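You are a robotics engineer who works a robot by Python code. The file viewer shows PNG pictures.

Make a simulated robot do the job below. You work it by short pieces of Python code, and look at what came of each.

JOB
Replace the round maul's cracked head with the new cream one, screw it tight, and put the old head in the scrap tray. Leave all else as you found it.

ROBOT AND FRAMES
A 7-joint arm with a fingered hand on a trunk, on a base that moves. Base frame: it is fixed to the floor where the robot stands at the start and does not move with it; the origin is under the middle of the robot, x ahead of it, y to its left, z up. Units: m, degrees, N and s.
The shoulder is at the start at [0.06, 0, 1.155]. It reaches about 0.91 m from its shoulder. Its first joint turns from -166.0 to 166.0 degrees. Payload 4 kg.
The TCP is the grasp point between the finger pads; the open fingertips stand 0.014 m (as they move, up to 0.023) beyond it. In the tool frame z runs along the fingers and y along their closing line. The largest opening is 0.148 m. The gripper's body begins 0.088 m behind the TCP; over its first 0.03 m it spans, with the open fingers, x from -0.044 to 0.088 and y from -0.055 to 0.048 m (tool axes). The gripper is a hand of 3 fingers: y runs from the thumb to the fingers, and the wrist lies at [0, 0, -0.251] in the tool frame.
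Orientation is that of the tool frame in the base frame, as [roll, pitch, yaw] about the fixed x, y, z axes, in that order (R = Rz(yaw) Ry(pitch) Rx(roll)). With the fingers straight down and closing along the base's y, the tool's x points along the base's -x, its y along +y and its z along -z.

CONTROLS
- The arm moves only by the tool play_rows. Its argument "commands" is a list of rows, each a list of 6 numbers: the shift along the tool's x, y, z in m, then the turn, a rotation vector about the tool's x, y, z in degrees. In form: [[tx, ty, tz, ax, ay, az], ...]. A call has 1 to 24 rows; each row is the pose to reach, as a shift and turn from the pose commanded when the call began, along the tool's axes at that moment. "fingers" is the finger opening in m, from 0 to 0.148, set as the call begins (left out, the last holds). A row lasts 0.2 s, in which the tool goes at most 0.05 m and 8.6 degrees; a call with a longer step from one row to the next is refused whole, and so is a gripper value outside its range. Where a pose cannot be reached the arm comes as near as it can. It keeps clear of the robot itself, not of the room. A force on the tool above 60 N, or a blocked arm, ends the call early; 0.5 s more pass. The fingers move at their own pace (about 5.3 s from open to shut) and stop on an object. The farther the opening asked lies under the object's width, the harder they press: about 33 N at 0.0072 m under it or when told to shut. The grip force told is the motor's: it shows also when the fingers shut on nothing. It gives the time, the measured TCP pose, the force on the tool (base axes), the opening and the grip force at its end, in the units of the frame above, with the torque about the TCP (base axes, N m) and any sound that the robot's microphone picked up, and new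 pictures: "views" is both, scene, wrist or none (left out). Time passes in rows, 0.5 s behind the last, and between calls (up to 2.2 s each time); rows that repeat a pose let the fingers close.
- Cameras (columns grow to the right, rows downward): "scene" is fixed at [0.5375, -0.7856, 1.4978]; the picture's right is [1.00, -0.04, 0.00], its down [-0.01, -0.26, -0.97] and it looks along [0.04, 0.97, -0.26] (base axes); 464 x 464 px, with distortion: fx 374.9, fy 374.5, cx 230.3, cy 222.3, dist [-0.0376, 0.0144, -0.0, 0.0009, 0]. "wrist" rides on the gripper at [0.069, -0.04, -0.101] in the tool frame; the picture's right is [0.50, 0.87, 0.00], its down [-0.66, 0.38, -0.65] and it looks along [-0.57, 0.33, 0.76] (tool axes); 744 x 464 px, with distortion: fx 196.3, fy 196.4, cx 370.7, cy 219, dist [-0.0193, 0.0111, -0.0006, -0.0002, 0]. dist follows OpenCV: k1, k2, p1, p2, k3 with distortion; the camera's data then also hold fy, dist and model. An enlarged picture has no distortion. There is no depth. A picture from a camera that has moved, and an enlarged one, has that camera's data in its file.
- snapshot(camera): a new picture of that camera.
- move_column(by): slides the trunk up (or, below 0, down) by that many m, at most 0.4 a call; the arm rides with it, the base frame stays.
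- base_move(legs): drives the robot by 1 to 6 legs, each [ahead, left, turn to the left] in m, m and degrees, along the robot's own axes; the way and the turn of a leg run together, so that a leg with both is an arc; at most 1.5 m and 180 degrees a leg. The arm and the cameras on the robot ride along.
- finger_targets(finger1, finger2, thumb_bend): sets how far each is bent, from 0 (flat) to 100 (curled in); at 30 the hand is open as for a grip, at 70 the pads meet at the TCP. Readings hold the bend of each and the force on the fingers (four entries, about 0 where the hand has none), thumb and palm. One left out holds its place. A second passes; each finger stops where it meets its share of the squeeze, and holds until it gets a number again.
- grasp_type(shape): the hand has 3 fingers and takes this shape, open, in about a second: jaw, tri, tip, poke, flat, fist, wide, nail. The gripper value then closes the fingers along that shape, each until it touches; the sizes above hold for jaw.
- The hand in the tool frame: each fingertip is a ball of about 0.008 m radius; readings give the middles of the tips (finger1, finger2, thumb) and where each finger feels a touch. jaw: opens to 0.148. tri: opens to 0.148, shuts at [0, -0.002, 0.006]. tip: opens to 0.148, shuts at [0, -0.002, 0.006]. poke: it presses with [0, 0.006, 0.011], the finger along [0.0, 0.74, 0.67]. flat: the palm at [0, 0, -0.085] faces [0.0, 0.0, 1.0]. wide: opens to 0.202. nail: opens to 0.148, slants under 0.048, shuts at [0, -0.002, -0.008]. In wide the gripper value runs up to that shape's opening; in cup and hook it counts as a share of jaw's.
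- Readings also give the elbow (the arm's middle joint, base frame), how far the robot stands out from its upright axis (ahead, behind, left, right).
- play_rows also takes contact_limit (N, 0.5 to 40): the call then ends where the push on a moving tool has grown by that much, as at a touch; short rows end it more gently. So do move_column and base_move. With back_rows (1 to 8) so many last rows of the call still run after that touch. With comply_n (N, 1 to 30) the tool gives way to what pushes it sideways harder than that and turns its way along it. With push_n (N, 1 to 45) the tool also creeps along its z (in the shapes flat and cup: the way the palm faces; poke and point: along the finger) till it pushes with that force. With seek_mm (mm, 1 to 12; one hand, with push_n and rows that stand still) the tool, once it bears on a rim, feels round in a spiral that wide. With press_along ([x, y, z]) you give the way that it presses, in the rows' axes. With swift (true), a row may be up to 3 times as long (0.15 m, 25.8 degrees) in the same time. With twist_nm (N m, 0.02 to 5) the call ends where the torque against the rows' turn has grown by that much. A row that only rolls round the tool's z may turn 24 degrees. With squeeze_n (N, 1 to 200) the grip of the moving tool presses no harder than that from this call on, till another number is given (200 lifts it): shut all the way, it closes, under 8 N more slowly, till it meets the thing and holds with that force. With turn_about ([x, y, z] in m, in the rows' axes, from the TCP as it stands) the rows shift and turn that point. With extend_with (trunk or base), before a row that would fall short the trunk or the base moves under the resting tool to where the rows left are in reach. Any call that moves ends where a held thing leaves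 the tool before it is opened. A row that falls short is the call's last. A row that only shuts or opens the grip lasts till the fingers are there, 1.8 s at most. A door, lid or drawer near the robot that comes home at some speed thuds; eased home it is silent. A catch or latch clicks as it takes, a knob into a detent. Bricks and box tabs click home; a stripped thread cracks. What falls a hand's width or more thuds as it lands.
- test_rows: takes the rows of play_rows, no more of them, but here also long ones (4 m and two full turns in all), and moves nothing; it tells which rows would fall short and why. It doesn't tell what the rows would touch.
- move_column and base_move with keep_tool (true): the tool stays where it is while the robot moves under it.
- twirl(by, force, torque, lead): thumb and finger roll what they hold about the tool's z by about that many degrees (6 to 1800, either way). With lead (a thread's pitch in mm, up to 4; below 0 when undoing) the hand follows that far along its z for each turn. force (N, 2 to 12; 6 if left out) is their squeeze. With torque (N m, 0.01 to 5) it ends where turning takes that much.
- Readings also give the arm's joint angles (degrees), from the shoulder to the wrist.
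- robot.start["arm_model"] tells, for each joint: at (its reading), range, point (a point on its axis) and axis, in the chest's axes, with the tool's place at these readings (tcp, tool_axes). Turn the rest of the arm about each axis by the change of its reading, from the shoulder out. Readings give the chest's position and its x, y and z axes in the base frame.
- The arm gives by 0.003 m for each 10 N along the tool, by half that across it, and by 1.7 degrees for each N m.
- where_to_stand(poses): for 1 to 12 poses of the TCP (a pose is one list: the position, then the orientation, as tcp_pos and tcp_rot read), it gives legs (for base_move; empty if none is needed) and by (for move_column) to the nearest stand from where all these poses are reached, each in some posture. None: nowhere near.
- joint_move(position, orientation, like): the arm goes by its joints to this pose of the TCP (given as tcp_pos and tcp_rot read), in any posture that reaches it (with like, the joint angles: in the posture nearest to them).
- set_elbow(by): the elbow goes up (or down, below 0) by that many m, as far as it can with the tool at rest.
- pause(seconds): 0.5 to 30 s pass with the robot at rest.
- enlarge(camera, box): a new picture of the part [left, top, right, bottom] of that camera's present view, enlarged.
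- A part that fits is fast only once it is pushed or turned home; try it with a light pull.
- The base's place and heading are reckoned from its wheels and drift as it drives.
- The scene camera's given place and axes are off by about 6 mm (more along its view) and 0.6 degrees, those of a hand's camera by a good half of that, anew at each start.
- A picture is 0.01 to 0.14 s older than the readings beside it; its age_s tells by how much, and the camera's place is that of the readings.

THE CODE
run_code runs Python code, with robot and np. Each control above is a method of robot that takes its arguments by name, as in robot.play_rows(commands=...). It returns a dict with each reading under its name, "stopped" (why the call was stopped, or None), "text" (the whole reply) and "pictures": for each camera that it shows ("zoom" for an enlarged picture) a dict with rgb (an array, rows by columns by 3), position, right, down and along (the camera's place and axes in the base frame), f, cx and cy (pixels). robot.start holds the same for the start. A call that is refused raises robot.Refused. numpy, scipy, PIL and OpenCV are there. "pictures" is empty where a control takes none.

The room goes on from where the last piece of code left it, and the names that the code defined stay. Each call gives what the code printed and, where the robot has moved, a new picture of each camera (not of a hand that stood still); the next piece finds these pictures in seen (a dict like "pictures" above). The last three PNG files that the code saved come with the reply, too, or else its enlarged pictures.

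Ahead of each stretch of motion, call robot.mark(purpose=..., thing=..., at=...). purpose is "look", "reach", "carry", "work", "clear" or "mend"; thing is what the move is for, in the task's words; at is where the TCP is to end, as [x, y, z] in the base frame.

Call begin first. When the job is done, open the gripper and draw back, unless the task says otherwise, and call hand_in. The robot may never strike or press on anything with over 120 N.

Request:
begin()

```text
The code runs in /workdir/runs/start0.
clock: 0.0
tcp_pos: [0.2732, -0.2057, 1.3506]
tcp_rot: [-180.0, 0.0, -180.0]
wrist_force: [0.4, 0.0, 0.9]
moment: [-0.03, -0.01, 0.0]
finger_gap: 0.1479
gripper_force: 0.2
shape: jaw
bend: [30.0, 30.0, 30.0]
finger forces: [0.0, 0.0, 0.0, 0.0, 0.1, 0.0]
fingertips: [[0.0717, 0.0409, 0.0055], [-0.0707, 0.0416, 0.0058], [0.0003, -0.082, 0.0065]]
joint angles: [38.8, -7.9, -4.2, 85.0, -0.6, 102.9, -133.1]
elbow: [0.0504, 0.0027, 1.4935]
trunk travel left (down, up): [-0.59, 0.0]
robot x, y, heading: [0.0021, -0.0003, -0.1]
stands out: [0.357, 0.285, 0.326, 0.297]
chest position: [0.0002, 0.0002, 1.155]
chest axes: [[1.0, 0.0, 0.0], [0.0, 1.0, 0.0], [0.0, 0.0, 1.0]]
at 0 s; pictures: scene, wrist
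```

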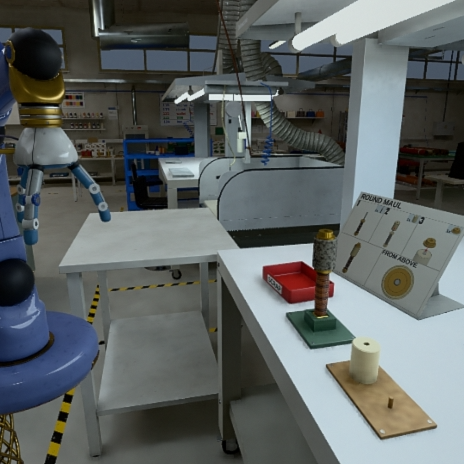

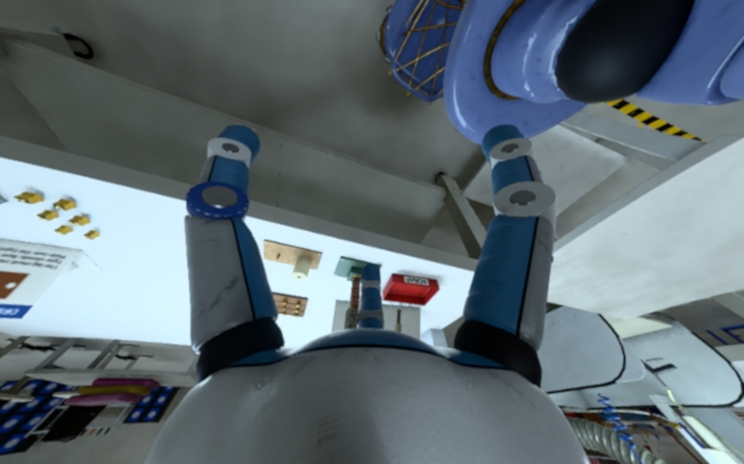

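```python
from PIL import Image
def zoom(cam, box, name):
    r = robot.enlarge(camera=cam, box=box)
    p = r['pictures']['zoom']
    Image.fromarray(p['rgb']).save(name)
    return p
z1=zoom('scene',[330,180,464,320],'card.png')
z2=zoom('scene',[260,220,390,350],'maul.png')
z3=zoom('scene',[320,325,440,445],'board.png')
print({k:v for k,v in z1.items() if k!='rgb'}, z1['rgb'].shape)
print(robot.start.keys())
print(robot.start['arm_model'])
for c in robot.start['pictures']:
    print({k:v for k,v in robot.start['pictures'][c].items() if k!='rgb'})
```

```text
{'position': array([ 0.5375, -0.7856,  1.4978]), 'right': array([ 0.9992, -0.0405,  0.    ]), 'down': array([-0.0104, -0.2574, -0.9662]), 'along': array([ 0.0391,  0.9655, -0.2576]), 'f': 1225.6, 'cx': -318.2, 'cy': 139.8, 'age_s': 0.093} (464, 464, 3)
dict_keys(['stopped', 'text', 'clock', 'tcp_pos', 'tcp_rot', 'wrist_force', 'moment', 'finger_gap', 'gripper_force', 'shape', 'bend', 'finger forces', 'fingertips', 'joint angles', 'elbow', 'trunk travel left (down, up)', 'robot x, y, heading', 'stands out', 'chest position', 'chest axes', 'pictures', 'arm_model'])
{'at': [38.79, -7.93, -4.22, 85.03, -0.6, 102.87, -133.1], 'range': [[-164.0, 164.0], [-84.0, 118.0], [-147.0, 147.0], [2.0, 147.0], [-164.0, 164.0], [-115.0, 115.0], [-172.0, 172.0]], 'point': [[0.06, 0.0, -0.1617], [0.06, 0.0, 0.0002], [0.0492, 0.0087, 0.1002], [0.0502, 0.0044, 0.3386], [0.1177, -0.0593, 0.3973], [0.2742, -0.2058, 0.4463], [0.2742, -0.2058, 0.3763]], 'axis': [[0.0, 0.0, -1.0], [0.6264, 0.7795, 0.0], [-0.1076, 0.0864, 0.9904], [0.6816, 0.7317, 0.0102], [0.7118, -0.6661, 0.2228], [0.6833, 0.7301, 0.0], [0.0, 0.0, -1.0]], 'slides': [False, False, False, False, False, False, False], 'tcp': [0.2742, -0.2058, 0.1956], 'tool_axes': [[-1.0, 0.0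, 0.0], [0.0, 1.0, 0.0], [0.0, 0.0, -1.0]]}
{'position': array([ 0.5375, -0.7856,  1.4978]), 'right': array([ 0.9992, -0.0405,  0.    ]), 'down': array([-0.0104, -0.2574, -0.9662]), 'along': array([ 0.0391,  0.9655, -0.2576]), 'f': 374.9, 'cx': 230.3, 'cy': 222.3, 'fy': 374.5, 'dist': array([-0.0376,  0.0144, -0.    ,  0.0009,  0.    ]), 'model': 'radial', 'age_s': 0.093}
{'position': array([ 0.2053, -0.2449,  1.4513]), 'right': array([-5.001e-01,  8.659e-01, -6.000e-04]), 'down': array([0.6546, 0.3786, 0.6544]), 'along': array([ 0.5669,  0.3269, -0.7562]), 'f': 196.3, 'cx': 370.7, 'cy': 219.0, 'fy': 196.4, 'dist': array([-0.0193,  0.0111, -0.0006, -0.0002,  0.    ]), 'model': 'radial', 'age_s': 0.036}
at 0 s; pictures: card.png, maul.png, board.png
```

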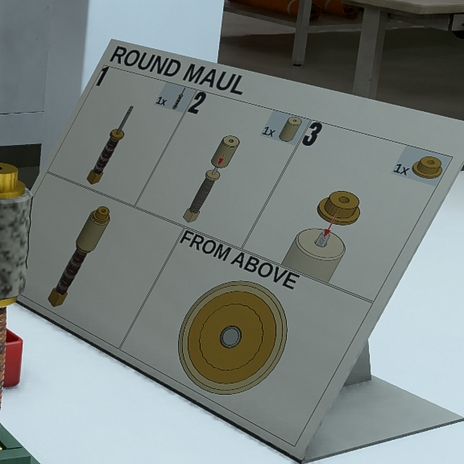

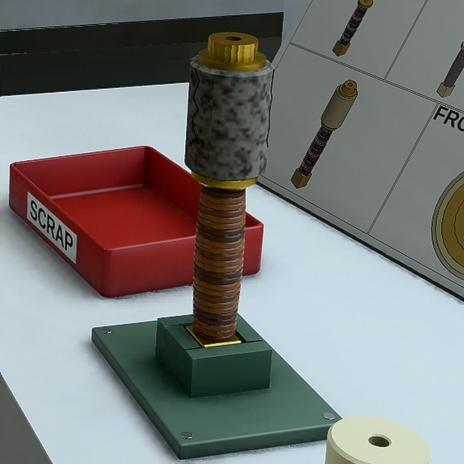

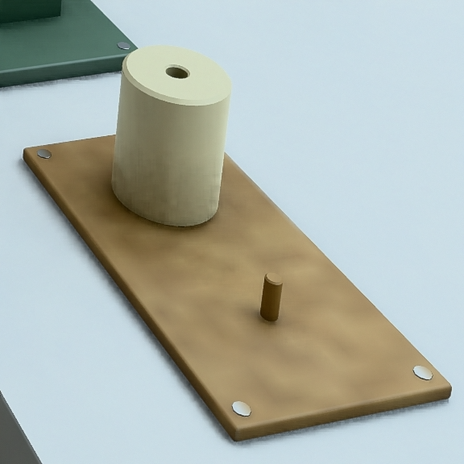

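```python
z4=zoom('scene',[295,220,355,280],'nut.png')
z5=zoom('wrist',[250,220,450,345],'wr.png')
z6=zoom('scene',[385,200,464,279],'card2.png')
```

```text
at 0 s; pictures: nut.png, wr.png, card2.png
```

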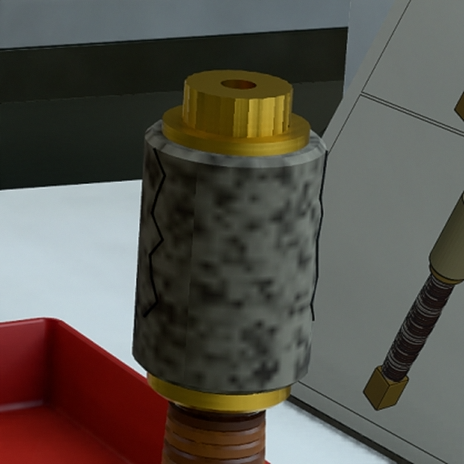

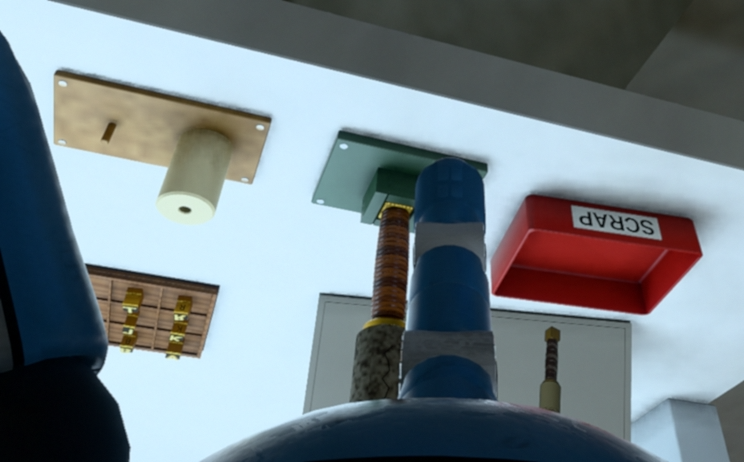

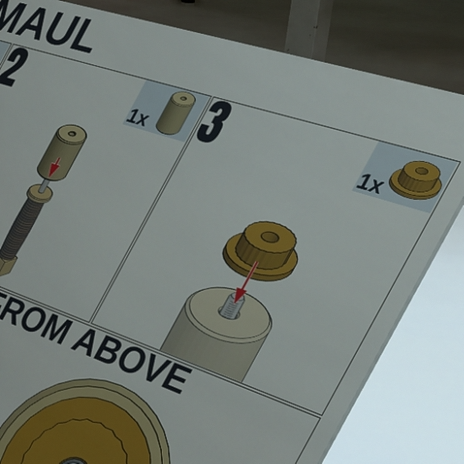

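```python
import cv2
from scipy.spatial.transform import Rotation as Rot
np.set_printoptions(precision=4, suppress=True)
def ray(p,u,v):
    fx=p['f']; fy=p.get('fy',fx)
    if 'dist' in p and p['dist'] is not None:
        K=np.array([[fx,0,p['cx']],[0,fy,p['cy']],[0,0,1]])
        x,y=cv2.undistortPoints(np.array([[[u,v]]],float),K,np.array(p['dist'],float))[0,0]
    else:
        x=(u-p['cx'])/fx; y=(v-p['cy'])/fy
    d=np.array(p['along'])+x*np.array(p['right'])+y*np.array(p['down'])
    return np.array(p['position'],float), d/np.linalg.norm(d)
def proj(p,X):
    X=np.atleast_2d(X)-np.array(p['position'])
    c=np.stack([X@np.array(p['right']),X@np.array(p['down']),X@np.array(p['along'])],1)
    fx=p['f']; fy=p.get('fy',fx)
    K=np.array([[fx,0,p['cx']],[0,fy,p['cy']],[0,0,1]])
    d=np.array(p['dist'],float) if 'dist' in p else np.zeros(5)
    return cv2.projectPoints(c,np.zeros(3),np.zeros(3),K,d)[0][:,0]
def tri(*obs):
    A=np.zeros((3,3));b=np.zeros(3);rs=[]
    for p,u,v in obs:
        o,d=ray(p,u,v);M=np.eye(3)-np.outer(d,d);A+=M;b+=M@o;rs.append((o,M))
    X=np.linalg.solve(A,b)
    return X,[round(float(np.linalg.norm(M@(X-o))),4) for o,M in rs]
def onz(p,u,v,z):
    o,d=ray(p,u,v);return o+d*(z-o[2])/d[2]
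print('cream top',tri((z3,177,71),(z5,185,210)))
print('peg top',tri((z3,273,277),(z5,105,140)))
print('peg base',tri((z3,269,317),(z5,112,124)))
print('screw near-left',tri((z3,241,408),(z5,63,84)))
print('screw near-right',tri((z3,423,372),(z5,61,142)))
print('screw far-left',tri((z3,44,154),(z5,260,127)))
print('green near-left',tri((z2,186,435),(z5,344,146)))
print('green near-right',tri((z2,329,416),(z5,320,201)))
print('tray near-left top',tri((z2,103,251),(z5,529,225)))
```

```text
cream top (array([ 0.8244, -0.1642,  1.0855]), [0.0017, 0.0017])
peg top (array([ 0.8391, -0.251 ,  1.0322]), [0.0033, 0.0033])
peg base (array([ 0.8397, -0.2515,  1.0116]), [0.0023, 0.0023])
screw near-left (array([ 0.8033, -0.3033,  1.0122]), [0.0023, 0.0023])
screw near-right (array([ 0.8914, -0.2883,  1.0131]), [0.0026, 0.0026])
screw far-left (array([ 0.7722, -0.1272,  1.0114]), [0.0017, 0.0017])
green near-left (array([ 0.7529, -0.0469,  1.0154]), [0.0012, 0.0012])
green near-right (array([ 0.8518, -0.0297,  1.0157]), [0.0012, 0.0012])
tray near-left top (array([0.7381, 0.1586, 1.0465]), [0.001, 0.001])
at 0 s; pictures: none, as the robot has not moved
```

```python
print('handle bottom',tri((z2,215,333),(z5,396,211)))
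print('collar',tri((z2,224,177),(z5,385,330)))
def atxy(p,u,v,xy):
    o,d=ray(p,u,v); t=(np.array(xy)-o[:2])@d[:2]/(d[:2]@d[:2]); return o+t*d
for n,(u,v) in dict(fl=(107,329),nl=(186,435),nr=(329,416)).items(): print(n,onz(z2,u,v,1.0155))
xy=(onz(z2,107,329,1.0155)+onz(z2,329,416,1.0155))[:2]/2;print(xy)
for n,(u,v) in dict(top=(238,84),L=(184,84),R=(293,88),flL=(163,122),flR=(310,128),hL=(144,138),hR=(328,148),hbL=(133,358),hbR=(310,370)).items(): print(n,atxy(z4,u,v,xy))
for n,(u,v) in dict(top=(177,71),L=(122,70),R=(232,84),bL=(111,190),bR=(219,204),hl=(165,71),hr=(189,72)).items(): print(n,atxy(z3,u,v,[.8244,-.1642]))
for n,(u,v) in dict(nl=(103,251),fl=(10,164),fr=(148,146),nr=(263,224)).items(): print(n,onz(z2,u,v,1.0465))
print('edge',onz(robot.start['pictures']['scene'],218,251,1.003),onz(robot.start['pictures']['scene'],343,461,1.003))
```

```text
handle bottom (array([0.7914, 0.032 , 1.0425]), [0.0021, 0.0021])
collar (array([0.7896, 0.0274, 1.1624]), [0.0002, 0.0002])
fl [0.7302 0.0937 1.0155]
nl [ 0.7538 -0.0453  1.0155]
nr [ 0.8531 -0.0274  1.0155]
[0.7917 0.0332]
top [0.7911 0.0333 1.2565]
L [0.776  0.0377 1.2554]
R [0.8063 0.0284 1.2565]
flL [0.7707 0.0391 1.2431]
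flR [0.8117 0.0264 1.2446]
hL [0.7656 0.0404 1.2377]
hR [0.8169 0.0245 1.2389]
hbL [0.7662 0.0402 1.1664]
hbR [0.8167 0.0246 1.1679]
top [ 0.8248 -0.1644  1.0874]
L [ 0.8005 -0.1543  1.0821]
R [ 0.8482 -0.1763  1.0871]
bL [ 0.8007 -0.1543  1.01  ]
bR [ 0.8487 -0.1766  1.0171]
hl [ 0.8197 -0.1621  1.086 ]
hr [ 0.83   -0.1668  1.0883]
nl [0.7389 0.1608 1.0465]
fl [0.6889 0.3466 1.0465]
fr [0.8258 0.3872 1.0465]
nr [0.88   0.2061 1.0465]
edge [0.5457 0.6273 1.003 ] [ 0.7263 -0.3447  1.003 ]
at 0 s; pictures: none, as the robot has not moved
```

```python
z7=zoom('scene',[220,0,464,244],'lamp.png')
z8=zoom('wrist',[370,0,744,233],'robot.png')
z9=zoom('scene',[0,0,464,464],'all.png')
poses=[[0.791,0.031,1.25,180,0,180],[0.791,0.031,1.335,180,0,180],[0.824,-0.164,1.06,180,0,180],[0.839,-0.251,1.025,180,0,180],[0.784,0.274,1.06,180,0,180]]
print(robot.where_to_stand(poses=poses)['text'])
```

```text
legs: [[0.375, 0.0, 0.0]]
by: 0.0
at 0 s; pictures: scene, wrist, lamp.png, robot.png, all.png
```

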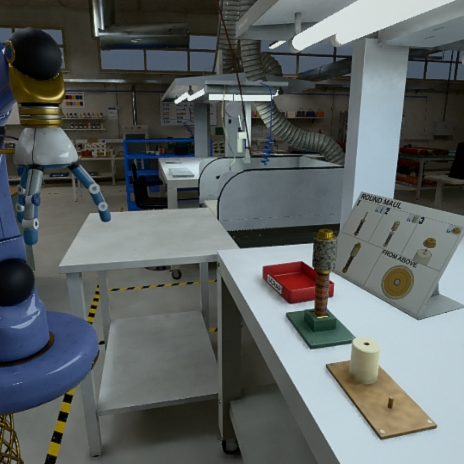

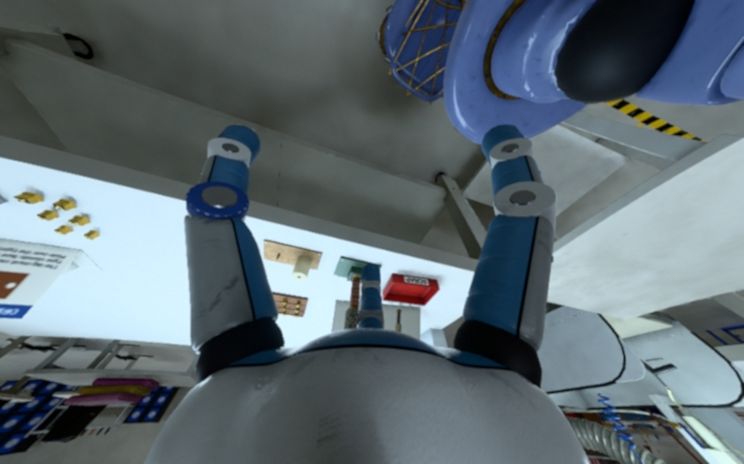

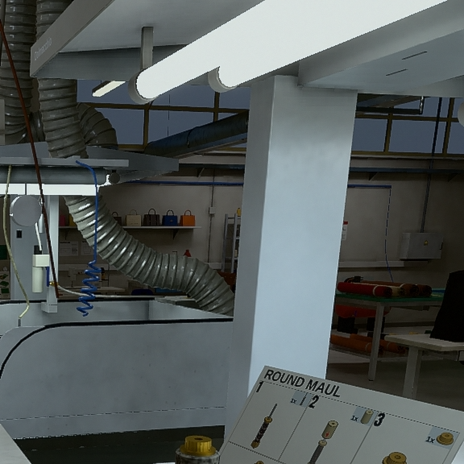

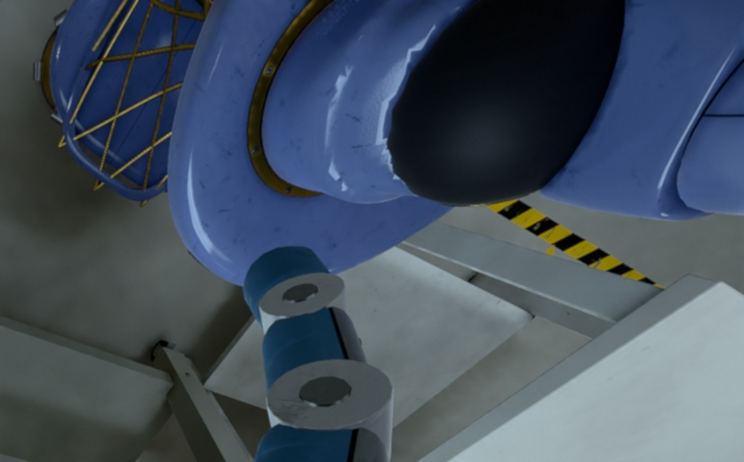

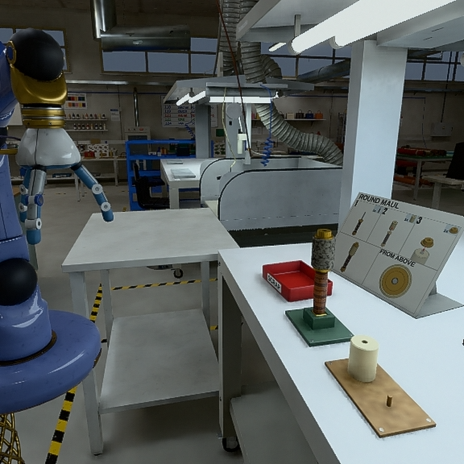

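```python
S0=robot.start['pictures']['scene'];W0=robot.start['pictures']['wrist']
print('post base',onz(z5,668,398,1.003),onz(z5,716,404,1.003))
def aty(p,u,v,y):
    o,d=ray(p,u,v);return o+d*(y-o[1])/d[1]
for y in (0.2,0.4,0.6,0.7): print(y,'tube end',aty(z7,140,103,y),'shelf',aty(z7,32,77,y),'post top',aty(z7,273,75,y))
for z in (0.9,0.95,1.0):
    print(z,'scene',[onz(z9,u,v,z)[:2] for u,v in [(100,345),(90,370),(55,392),(0,402),(80,320)]])
    print(z,'wrist',[onz(z8,u,v,z)[:2] for u,v in [(213,0),(180,90),(168,160),(180,240),(230,283),(380,250),(450,210)]])
print('edge wrist',onz(z5,290,2,1.003),onz(z5,50,0,1.003),onz(z5,744,170,1.003))
```

```text
post base [1.1008 0.6773 1.003 ] [1.0809 0.7612 1.003 ]
0.2 tube end [0.735  0.2    1.6668] shelf [0.5932 0.2    1.6967] post top [0.9085 0.2    1.7017]
0.4 tube end [0.7751 0.4    1.7011] shelf [0.6045 0.4    1.7371] post top [0.9838 0.4    1.7431]
0.6 tube end [0.8151 0.6    1.7353] shelf [0.6158 0.6    1.7775] post top [1.0591 0.6    1.7845]
0.7 tube end [0.8352 0.7    1.7525] shelf [0.6214 0.7    1.7977] post top [1.0968 0.7    1.8052]
0.9 scene [array([0.2075, 0.1328]), array([0.2153, 0.0241]), array([ 0.1604, -0.0523]), array([ 0.0512, -0.0795]), array([0.1029, 0.2731])]
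0.9 wrist [array([ 0.0531, -0.1237]), array([ 0.1161, -0.1041]), array([ 0.168 , -0.0716]), array([0.2242, 0.0035]), array([0.23  , 0.1052]), array([0.0998, 0.2434]), array([0.0294, 0.2714])]
0.95 scene [array([0.2351, 0.056 ]), array([ 0.2422, -0.0436]), array([ 0.1919, -0.1136]), array([ 0.0919, -0.1385]), array([0.1393, 0.1845])]
0.95 wrist [array([ 0.0669, -0.1347]), array([ 0.1242, -0.1168]), array([ 0.1714, -0.0873]), array([ 0.2225, -0.019 ]), array([0.2278, 0.0735]), array([0.1094, 0.1992]), array([0.0453, 0.2245])]
1.0 scene [array([ 0.2627, -0.0209]), array([ 0.2692, -0.1114]), array([ 0.2235, -0.175 ]), array([ 0.1326, -0.1976]), array([0.1756, 0.096 ])]
1.0 wrist [array([ 0.0807, -0.1457]), array([ 0.1323, -0.1296]), array([ 0.1747, -0.103 ]), array([ 0.2208, -0.0416]), array([0.2255, 0.0417]), array([0.119 , 0.1549]), array([0.0613, 0.1777])]
edge wrist [ 0.6128 -0.1617  1.003 ] [ 0.7104 -0.3348  1.003 ] [0.5947 0.3357 1.003 ]
at 0 s; pictures: none, as the robot has not moved
```

```python
def Rof(r): return Rot.from_euler('xyz',r['tcp_rot'],degrees=True)
def show(r):
    for k in ['clock','stopped','tcp_pos','tcp_rot','wrist_force','moment','finger_gap','gripper_force','bend','finger forces','fingertips','joint angles']:
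        print(k,r.get(k),end=' | ')
    print()
robot.mark(purpose='reach',thing="maul's brass nut",at=[0.623,-0.206,1.35])
r=robot.base_move(legs=[[0.35,0,0]])
print(r['text'])
```

```text
clock: 2.8
tcp_pos: [0.614, -0.202, 1.3506]
tcp_rot: [180.0, -0.1, 179.8]
wrist_force: [0.8, 0.0, 0.0]
moment: [0.01, 0.01, -0.02]
finger_gap: 0.1479
gripper_force: 0.1
shape: jaw
bend: [30.0, 30.0, 30.0]
finger forces: [0.0, 0.1, 0.0, 0.0, 0.0, 0.1]
fingertips: [[0.0717, 0.0409, 0.0055], [-0.0707, 0.0416, 0.0058], [0.0003, -0.082, 0.0065]]
joint angles: [38.8, -7.9, -4.2, 85.0, -0.6, 102.9, -133.1]
elbow: [0.3893, 0.0079, 1.4933]
trunk travel left (down, up): [-0.59, 0.0]
robot x, y, heading: [0.3391, 0.0007, -0.2]
stands out: [0.358, 0.32, 0.326, 0.297]
chest position: [0.3422, 0.0031, 1.1543]
chest axes: [[1.0, -0.0035, -0.0006], [0.0035, 1.0, 0.0], [0.0006, 0.0, 1.0]]
at 3 s; pictures: scene, wrist
```

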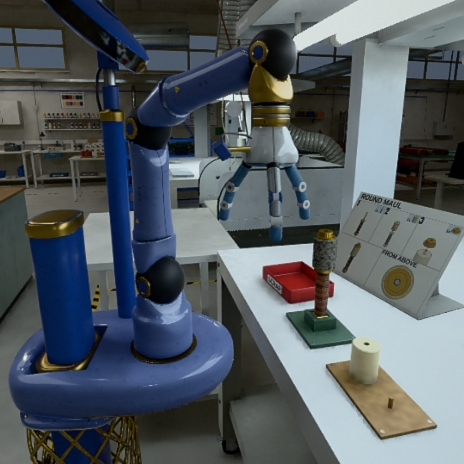

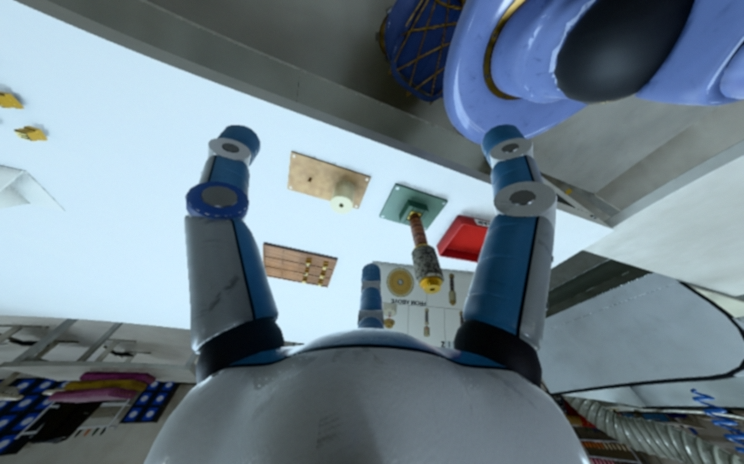

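```python
last=r
a1=zoom('wrist',[355,215,485,296],'a1.png')
a2=zoom('wrist',[265,140,395,221],'a2.png')
a3=zoom('wrist',[360,170,520,270],'a3.png')
```

```text
at 3 s; pictures: a1.png, a2.png, a3.png
```

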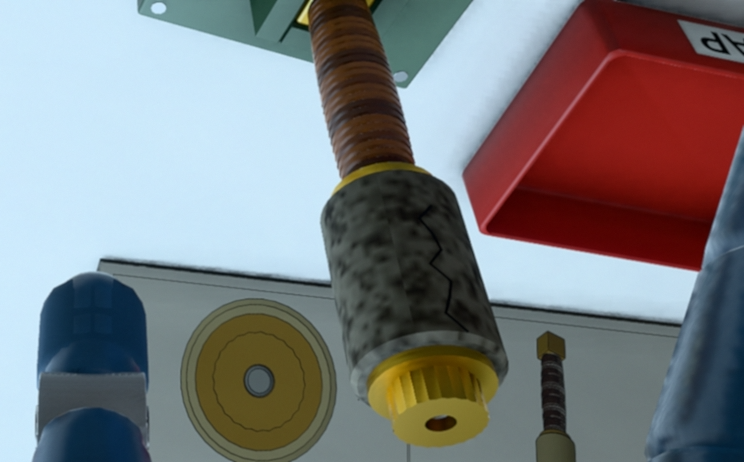

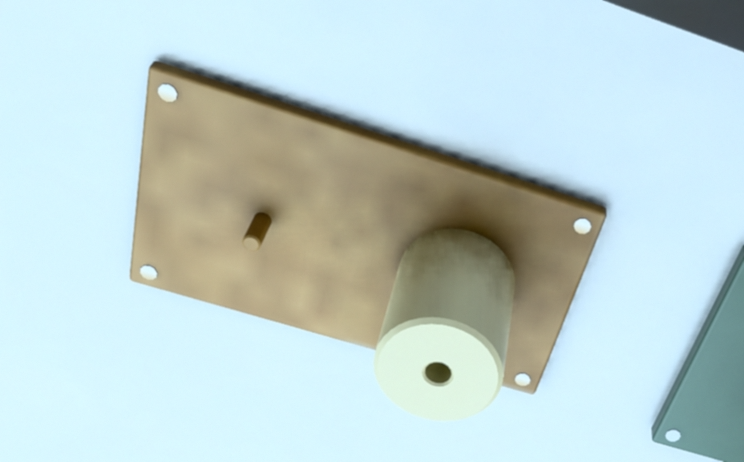

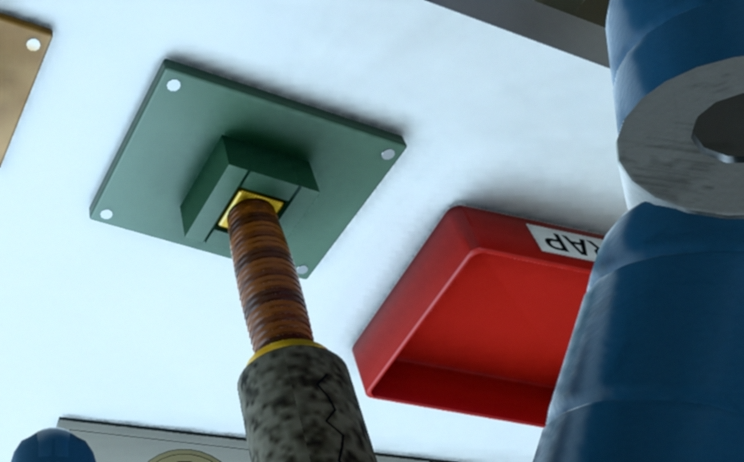

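```python
print('nut top',tri((z4,238,84),(a1,441,423)))
print('cream top',tri((z3,177,71),(a2,438,373)),tri((z5,185,210),(a2,438,373)))
print('peg top',tri((z3,273,277),(a2,252,242)))
print('peg base',tri((z3,269,317),(a2,263,219)))
print('screw near-left',tri((z3,241,408),(a2,167,93)))
print('screw near-right',tri((z3,423,372),(a2,149,272)))
print('screw far-left',tri((z3,44,154),(a2,582,226)))
print('green near-left',tri((z2,186,435),(a3,174,85)))
print('green near-right',tri((z2,329,416),(a3,106,214)))
print('green far-left',tri((z2,107,329),(a3,388,154)))
# commanded pose tracking
def Rdown(yaw): return Rot.from_euler('xyz',[180,0,yaw],degrees=True)
cmd={'p':np.array(last['tcp_pos']),'R':Rof(last),'yaw':179.8}
def rows_for(poses):
    out=[]
    for p,R in poses:
        out.append(list(map(float,np.r_[cmd['R'].inv().apply(np.array(p)-cmd['p']),(cmd['R'].inv()*R).as_rotvec(degrees=True)])))
    return out
def ease(n):
    t=np.arange(1,n+1)/n; return 0.5*t+0.5*(3*t*t-2*t**3)
def line(p1,yaw1,n,p0=None,yaw0=None,lin=False):
    p0=cmd['p'] if p0 is None else np.array(p0); yaw0=cmd['yaw'] if yaw0 is None else yaw0
    s=np.arange(1,n+1)/n if lin else ease(n)
    return [(p0+(np.array(p1)-p0)*a, yaw0+(yaw1-yaw0)*a) for a in s]
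P=line([0.791,0.031,1.30],60,18)
print(robot.test_rows(commands=rows_for([(p,Rdown(y)) for p,y in P]))['text'])
```

```text
nut top (array([0.7896, 0.0313, 1.2559]), [0.0015, 0.0015])
cream top (array([ 0.8207, -0.1668,  1.0866]), [0.0038, 0.0038]) (array([ 0.8138, -0.167 ,  1.0897]), [0.001, 0.001])
peg top (array([ 0.835 , -0.2535,  1.0353]), [0.0044, 0.0044])
peg base (array([ 0.8359, -0.2535,  1.0136]), [0.0041, 0.0041])
screw near-left (array([ 0.7989, -0.3059,  1.0152]), [0.0043, 0.0043])
screw near-right (array([ 0.8875, -0.2899,  1.0147]), [0.0044, 0.0044])
screw far-left (array([ 0.7687, -0.1296,  1.0132]), [0.0037, 0.0037])
green near-left (array([ 0.7496, -0.0494,  1.0168]), [0.0034, 0.0034])
green near-right (array([ 0.8487, -0.0321,  1.0167]), [0.0031, 0.0031])
green far-left (array([0.7258, 0.089 , 1.0167]), [0.0036, 0.0036])
every row is in reach
fingertips at the last pose, as now bent (base frame): [[0.862, 0.07, 1.294], [0.791, -0.053, 1.294], [0.72, 0.07, 1.294]]
at 3 s; pictures: scene, wrist
```

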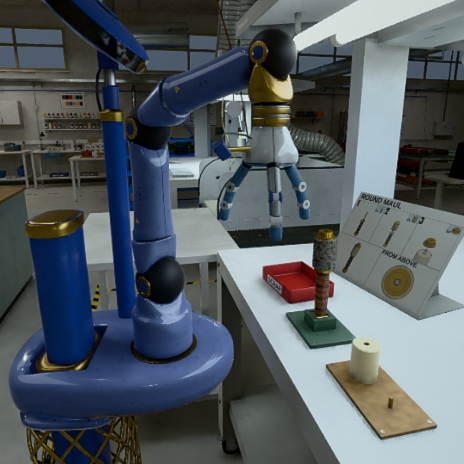

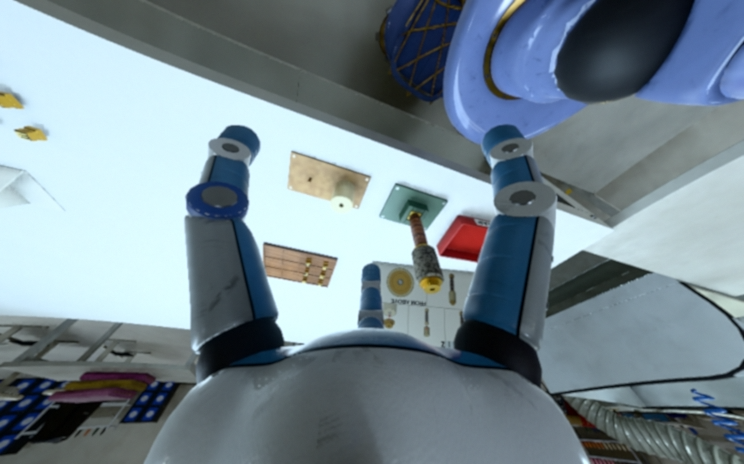

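```python
def unwrap(y,ref): return ref+((y-ref+180)%360-180)
def sync(r,yaw_hint=None):
    global last
    last=r
    cmd['p']=np.array(r['tcp_pos']);cmd['R']=Rof(r)
    cmd['yaw']=unwrap(r['tcp_rot'][2],cmd['yaw'] if yaw_hint is None else yaw_hint)
def go(P,quiet=False,**kw):
    r=robot.play_rows(commands=rows_for([(p,Rdown(y)) for p,y in P]),**kw)
    sync(r,P[-1][1])
    if not quiet: show(r)
    return r
robot.mark(purpose='reach',thing="maul's brass nut",at=[0.789,0.030,1.285])
r=robot.grasp_type(shape='tip');sync(r);show(r)
r=go(line([0.789,0.030,1.285],20,24),fingers=0.06)
```

```text
clock 3.7 | stopped None | tcp_pos [0.614, -0.2044, 1.3503] | tcp_rot [180.0, 0.0, 179.8] | wrist_force [0.5, 0.0, -0.4] | moment [-0.02, -0.03, -0.04] | finger_gap 0.1479 | gripper_force 0.1 | bend [30.0, 30.0, 30.0] | finger forces [0.0, 0.0, 0.0, 0.0, 0.0, 0.0] | fingertips [[0.0717, 0.0409, 0.0055], [-0.0707, 0.0416, 0.0058], [0.0003, -0.082, 0.0065]] | joint angles [38.8, -7.9, -4.2, 85.0, -0.6, 102.9, -133.1] | 
clock 8.9 | stopped None | tcp_pos [0.7906, 0.0304, 1.2842] | tcp_rot [-179.7, 0.2, 19.9] | wrist_force [-0.5, 0.2, 0.4] | moment [-0.03, 0.0, 0.0] | finger_gap 0.0601 | gripper_force 0.0 | bend [54.0, 54.0, 54.0] | finger forces [0.0, 0.0, 0.0, 0.1, 0.0, 0.1] | fingertips [[0.0334, 0.0197, 0.0058], [-0.0327, 0.0193, 0.0061], [-0.0001, -0.0381, 0.0063]] | joint angles [21.7, 6.4, 29.1, 82.0, -2.9, 92.6, 77.0] |
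at 9 s; pictures: scene, wrist
```

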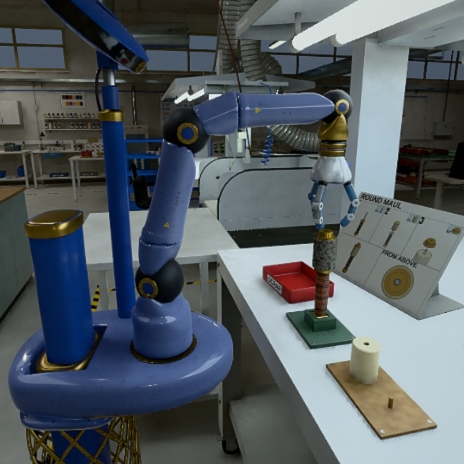

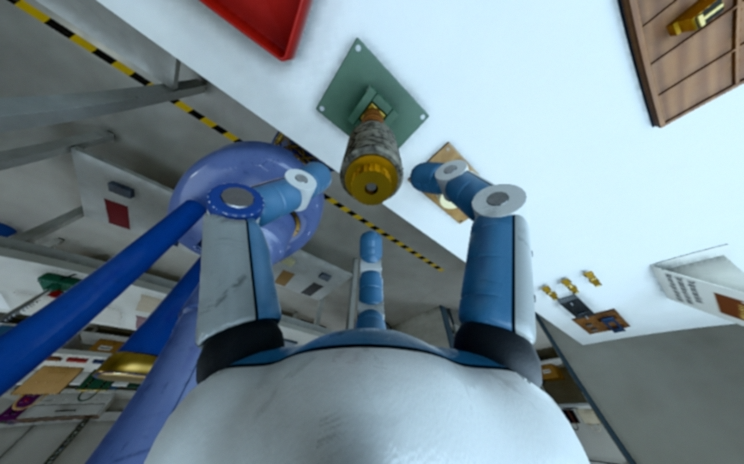

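```python
rb=last
b1=zoom('wrist',[290,145,450,245],'b1.png')
b2=zoom('scene',[290,190,370,270],'b2.png')
b3=zoom('wrist',[290,30,450,130],'b3.png')
```

```text
at 9 s; pictures: b1.png, b2.png, b3.png
```

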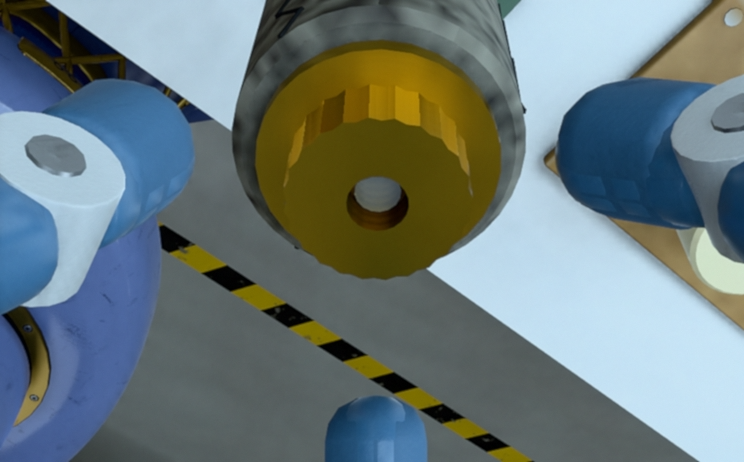

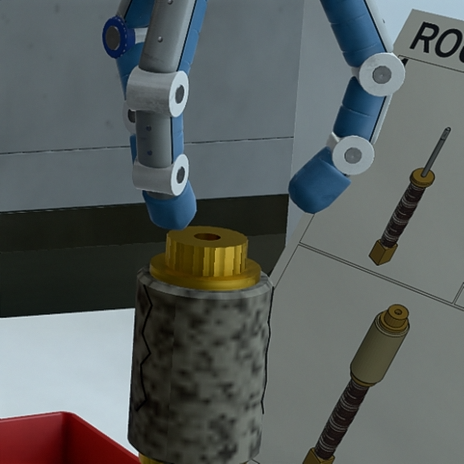

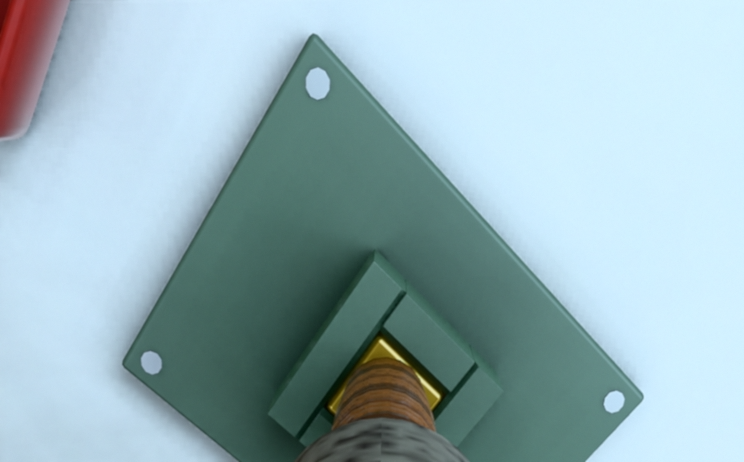

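```python
from scipy.optimize import least_squares
def corr(p,d):
    M=np.stack([p['right'],p['down'],p['along']],1)
    M2=M@Rot.from_rotvec(d[3:6]).as_matrix()
    q=dict(p);q['position']=np.array(p['position'])+M@d[:3];q['right'],q['down'],q['along']=M2.T
    return q
def shiftp(p,d):
    R=Rot.from_rotvec([0,0,d[2]]);q=dict(p)
    q['position']=R.apply(p['position'])+np.r_[d[:2],0]
    for k in('right','down','along'):q[k]=R.apply(p[k])
    return q
OBS=[('s',z4,238,84,'nut'),('w',a1,441,423,'nut'),('w',b1,377.5,203.5,'nut'),
('s',z3,177,71,'cream'),('w',a2,438,373,'cream'),('w0',z5,185,210,'cream'),
('s',z3,273,277,'pegtop'),('w',a2,252,242,'pegtop'),('w0',z5,105,140,'pegtop'),
('s',z3,241,408,'b_nl'),('w',a2,167,93,'b_nl'),('w0',z5,63,84,'b_nl'),
('s',z3,423,372,'b_nr'),('w',a2,149,272,'b_nr'),('w0',z5,61,142,'b_nr'),
('s',z3,44,154,'b_fl'),('w',a2,582,226,'b_fl'),('w0',z5,260,127,'b_fl'),
('w',a2,523,379,'b_fr'),('w0',z5,244,180,'b_fr'),('w',b1,733,17,'b_fr'),
('s',z2,186,435,'g_nl'),('w',a3,174,85,'g_nl'),('w0',z5,344,146,'g_nl'),
('s',z2,329,416,'g_nr'),('w',a3,106,214,'g_nr'),('w0',z5,320,201,'g_nr'),('w',b3,614,401.5,'g_nr'),
('s',z2,107,329,'g_fl'),('w',a3,388,154,'g_fl'),('w',b3,151,362.5,'g_fl'),
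('w',a3,301,270,'g_fr'),('w',b3,317.5,83,'g_fr')]
KN=[] # known points (type,pic,u,v,X,sigma m)
def tips(r): return np.array(r['tcp_pos'])+Rof(r).apply(np.array(r['fingertips']))
print('tips in b1',proj(b1,tips(rb)));print('tips in b2',proj(b2,tips(rb)))
def BA():
    global dW,dS,PT
    names=sorted({o[4] for o in OBS})
    X0=np.concatenate([tri(*[(o[1],o[2],o[3]) for o in OBS if o[4]==n])[0] for n in names])
    def cam(t,p,x):
        if t=='s':return corr(p,x[6:12])
        q=corr(p,x[:6])
        return shiftp(q,x[12:15]) if t=='w0' else q
    def f(x):
        res=list(x[:3]/.0035)+list(x[3:6]/np.radians(.35))+list(x[6:9]/[.01,.006,.012])+list(x[9:12]/np.radians(.7))+list(x[12:15]/[.01,.01,.01])
        for t,p,u,v,n in OBS:
            X=x[15+3*names.index(n):][:3];q=cam(t,p,x)
            d=np.linalg.norm(X-q['position']);s=np.hypot(0.001,0.0005/d)*p['f']
            res+=list((proj(q,X)[0]-[u,v])/s)
        for t,p,u,v,X,sg in KN:
            q=cam(t,p,x);d=np.linalg.norm(X-q['position']);res+=list((proj(q,X)[0]-[u,v])/(sg/d*p['f']))
        return np.array(res)
    s=least_squares(f,np.r_[np.zeros(15),X0],x_scale=1e-3)
    dW=s.x[:6];dS=s.x[6:12];PT={n:s.x[15+3*i:18+3*i] for i,n in enumerate(names)}
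    sd=np.sqrt(np.diag(np.linalg.inv(s.jac.T@s.jac)))
    print('cost',s.cost,'dW',dW,'dS',dS,'drift',s.x[12:15])
    for i,n in enumerate(names):print(n,PT[n],sd[15+3*i:18+3*i])
BA()
print('tips in b1',proj(corr(b1,dW),tips(rb)));print('tips in b2',proj(corr(b2,dS),tips(rb)))
```

```text
tips in b1 [[627.9766 149.4022]
 [377.2294 439.5727]
 [129.1483 147.9574]]
tips in b2 [[312.4995 189.7579]
 [170.8329 206.6016]
 [154.7354 164.2517]]
cost 5.5134206816969265 dW [-0.0001  0.0028  0.002   0.     -0.0036 -0.0046] dS [-0.0051  0.0013 -0.0029  0.0018  0.0022  0.003 ] drift [-0.0043 -0.0026  0.0007]
b_fl [ 0.7685 -0.1304  1.0137] [0.0011 0.0009 0.0055]
b_fr [ 0.8571 -0.1146  1.0146] [0.0014 0.0009 0.0056]
b_nl [ 0.7993 -0.3061  1.0148] [0.0016 0.0021 0.0054]
b_nr [ 0.8878 -0.2905  1.0149] [0.0022 0.0021 0.0055]
cream [ 0.8205 -0.167   1.0872] [0.0014 0.0011 0.0049]
g_fl [0.725  0.0856 1.0187] [0.0011 0.002  0.0057]
g_fr [0.8236 0.1032 1.0187] [0.0015 0.0023 0.006 ]
g_nl [ 0.7493 -0.0507  1.0177] [0.001  0.0011 0.0055]
g_nr [ 0.8479 -0.0338  1.0182] [0.0013 0.001  0.0056]
nut [0.7867 0.0263 1.2584] [0.001  0.0014 0.0038]
pegtop [ 0.8353 -0.2537  1.0344] [0.0017 0.0017 0.0053]
tips in b1 [[637.2825 125.6066]
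 [380.5761 424.4533]
 [130.1559 122.3381]]
tips in b2 [[317.9179 188.3794]
 [177.2874 205.4808]
 [160.3048 163.5867]]
at 9 s; pictures: none, as the robot has not moved
```

```python
T=tips(rb)
KN=[('w',b1,621,143,T[0],.001),('w',b1,376.5,445,T[1],.001),('w',b1,132,143,T[2],.001),('s',b2,312,189,T[0],.001),('s',b2,171,207,T[1],.001)]
BA()
c=corr(b1,dW);zt=PT['nut'][2]
print([onz(c,u,v,zt) for u,v in [(283,200),(472,200),(347,203),(408,203),(377,119),(377,280),(377.5,203.5)]])
c=corr(z4,dS)
for n,(u,v),rad in [('top front',(240,98),.016),('knurl bottom front',(238,137),.016),('flange top front',(237,144),.0215),('flange bottom front',(237,156),.0215),('head bottom front',(222,395),.0265),('collar bottom',(220,412),.0225)]:
    o,d=ray(c,u,v);h=d[:2]/np.linalg.norm(d[:2]);print(n,atxy(c,u,v,PT['nut'][:2]-h*rad))
```

```text
cost 10.633972218360858 dW [ 0.001   0.0002 -0.0003 -0.0034 -0.0075  0.0001] dS [-0.0088  0.0008 -0.0087  0.0025  0.0067  0.0077] drift [-0.0086 -0.0008  0.0009]
b_fl [ 0.7687 -0.1308  1.0111] [0.0011 0.0008 0.0024]
b_fr [ 0.8582 -0.1154  1.0122] [0.0008 0.0007 0.0022]
b_nl [ 0.7988 -0.3082  1.012 ] [0.0015 0.0013 0.0027]
b_nr [ 0.8882 -0.2931  1.0121] [0.0018 0.0013 0.0027]
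cream [ 0.821  -0.1682  1.0851] [0.0013 0.0008 0.0021]
g_fl [0.7263 0.0873 1.0164] [0.0008 0.001  0.0022]
g_fr [0.8258 0.1043 1.0166] [0.0009 0.0012 0.0027]
g_nl [ 0.7498 -0.0502  1.0151] [0.001  0.001  0.0023]
g_nr [ 0.8494 -0.0338  1.0157] [0.0008 0.0006 0.0022]
nut [0.7885 0.0277 1.2574] [0.0006 0.0007 0.0009]
pegtop [ 0.8354 -0.2556  1.0318] [0.0015 0.0011 0.0025]
[array([0.7767, 0.0384, 1.2574]), array([0.8009, 0.0181, 1.2574]), array([0.7845, 0.0311, 1.2574]), array([0.7924, 0.0245, 1.2574]), array([0.7983, 0.0396, 1.2574]), array([0.7779, 0.0155, 1.2574]), array([0.7884, 0.0277, 1.2574])]
top front [0.7848 0.0121 1.2579]
knurl bottom front [0.7849 0.012  1.2458]
flange top front [0.7831 0.0068 1.2453]
flange bottom front [0.7833 0.0068 1.2416]
head bottom front [0.7818 0.002  1.1679]
collar bottom [0.7827 0.0059 1.1608]
at 9 s; pictures: none, as the robot has not moved
```

```python
AX=np.array([0.7885,0.0277])
robot.mark(purpose='reach',thing="maul's brass nut",at=[*AX,1.2603])
r=go(line([*AX,1.2603],-55,12),fingers=0.042,contact_limit=6)
rc=r
c1=zoom('wrist',[310,165,430,240],'c1.png')
c2=zoom('scene',[290,195,360,265],'c2.png')
```

```text
clock 11.8 | stopped None | tcp_pos [0.787, 0.0269, 1.2601] | tcp_rot [180.0, -0.4, -54.8] | wrist_force [0.0, -1.0, -1.4] | moment [0.0, 0.02, 0.02] | finger_gap 0.0433 | gripper_force 0.1 | bend [59.0, 59.0, 58.0] | finger forces [0.1, 0.1, 0.1, 0.0, 0.0, 0.1] | fingertips [[0.0246, 0.0143, 0.0055], [-0.0246, 0.0136, 0.0055], [0.0, -0.0282, 0.0057]] | joint angles [17.1, 4.7, 23.1, 87.8, -2.3, 87.7, 150.5] |
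at 12 s; pictures: scene, wrist, c1.png, c2.png
```

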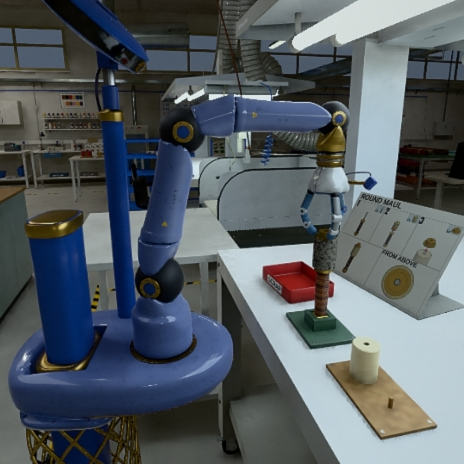

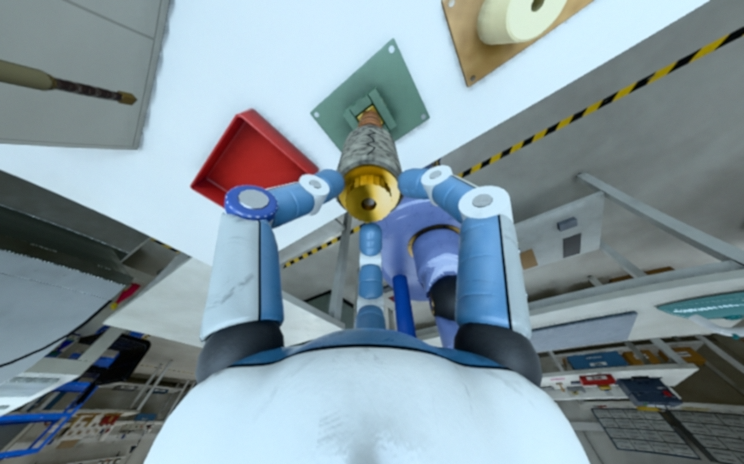

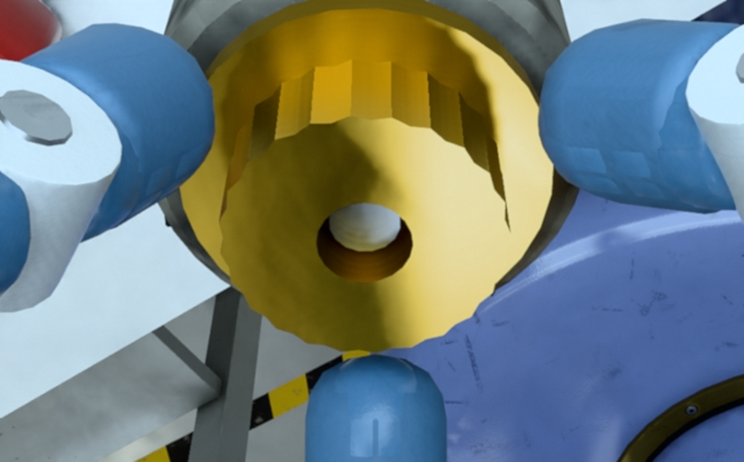

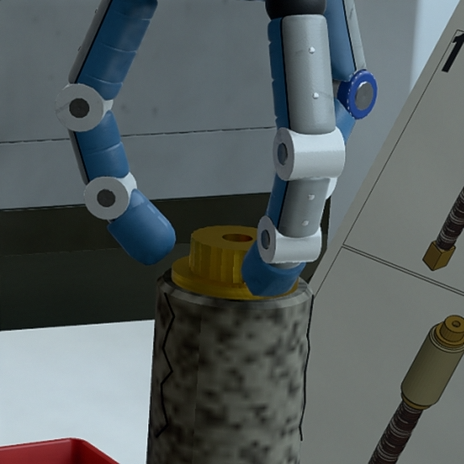

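```python
c3=zoom('wrist',[430,0,580,94],'c3.png')
c4=zoom('wrist',[290,30,450,130],'c4.png')
c5=zoom('wrist',[170,100,350,212],'c5.png')
OBS+=[('w',c1,364.5,242,'nut')]
BA()
print(Rof(rc).inv().apply(PT['nut']-rc['tcp_pos']))
print(proj(corr(c1,dW),tips(rc)))
```

```text
cost 11.03852453093739 dW [ 0.0012  0.     -0.0007 -0.0042 -0.0081  0.0007] dS [-0.0092  0.001  -0.0085  0.0028  0.0073  0.0075] drift [-0.0091 -0.0009  0.0012]
b_fl [ 0.7687 -0.1308  1.0113] [0.0011 0.0008 0.0024]
b_fr [ 0.8583 -0.1154  1.0124] [0.0008 0.0007 0.0022]
b_nl [ 0.7986 -0.3084  1.0122] [0.0015 0.0013 0.0027]
b_nr [ 0.888  -0.2933  1.0124] [0.0018 0.0013 0.0027]
cream [ 0.821  -0.1683  1.0853] [0.0013 0.0008 0.0021]
g_fl [0.7265 0.0874 1.0165] [0.0007 0.001  0.0022]
g_fr [0.8261 0.1043 1.0169] [0.0008 0.0012 0.0027]
g_nl [ 0.7499 -0.0501  1.0152] [0.001  0.001  0.0023]
g_nr [ 0.8495 -0.0338  1.016 ] [0.0007 0.0006 0.0021]
nut [0.7889 0.028  1.2576] [0.0005 0.0005 0.0008]
pegtop [ 0.8353 -0.2558  1.0321] [0.0015 0.001  0.0025]
[ 0.0001 -0.0022  0.0025]
[[624.0853 123.0704]
 [379.24   414.6524]
 [146.465  123.1915]]
at 12 s; pictures: c3.png, c4.png, c5.png
```

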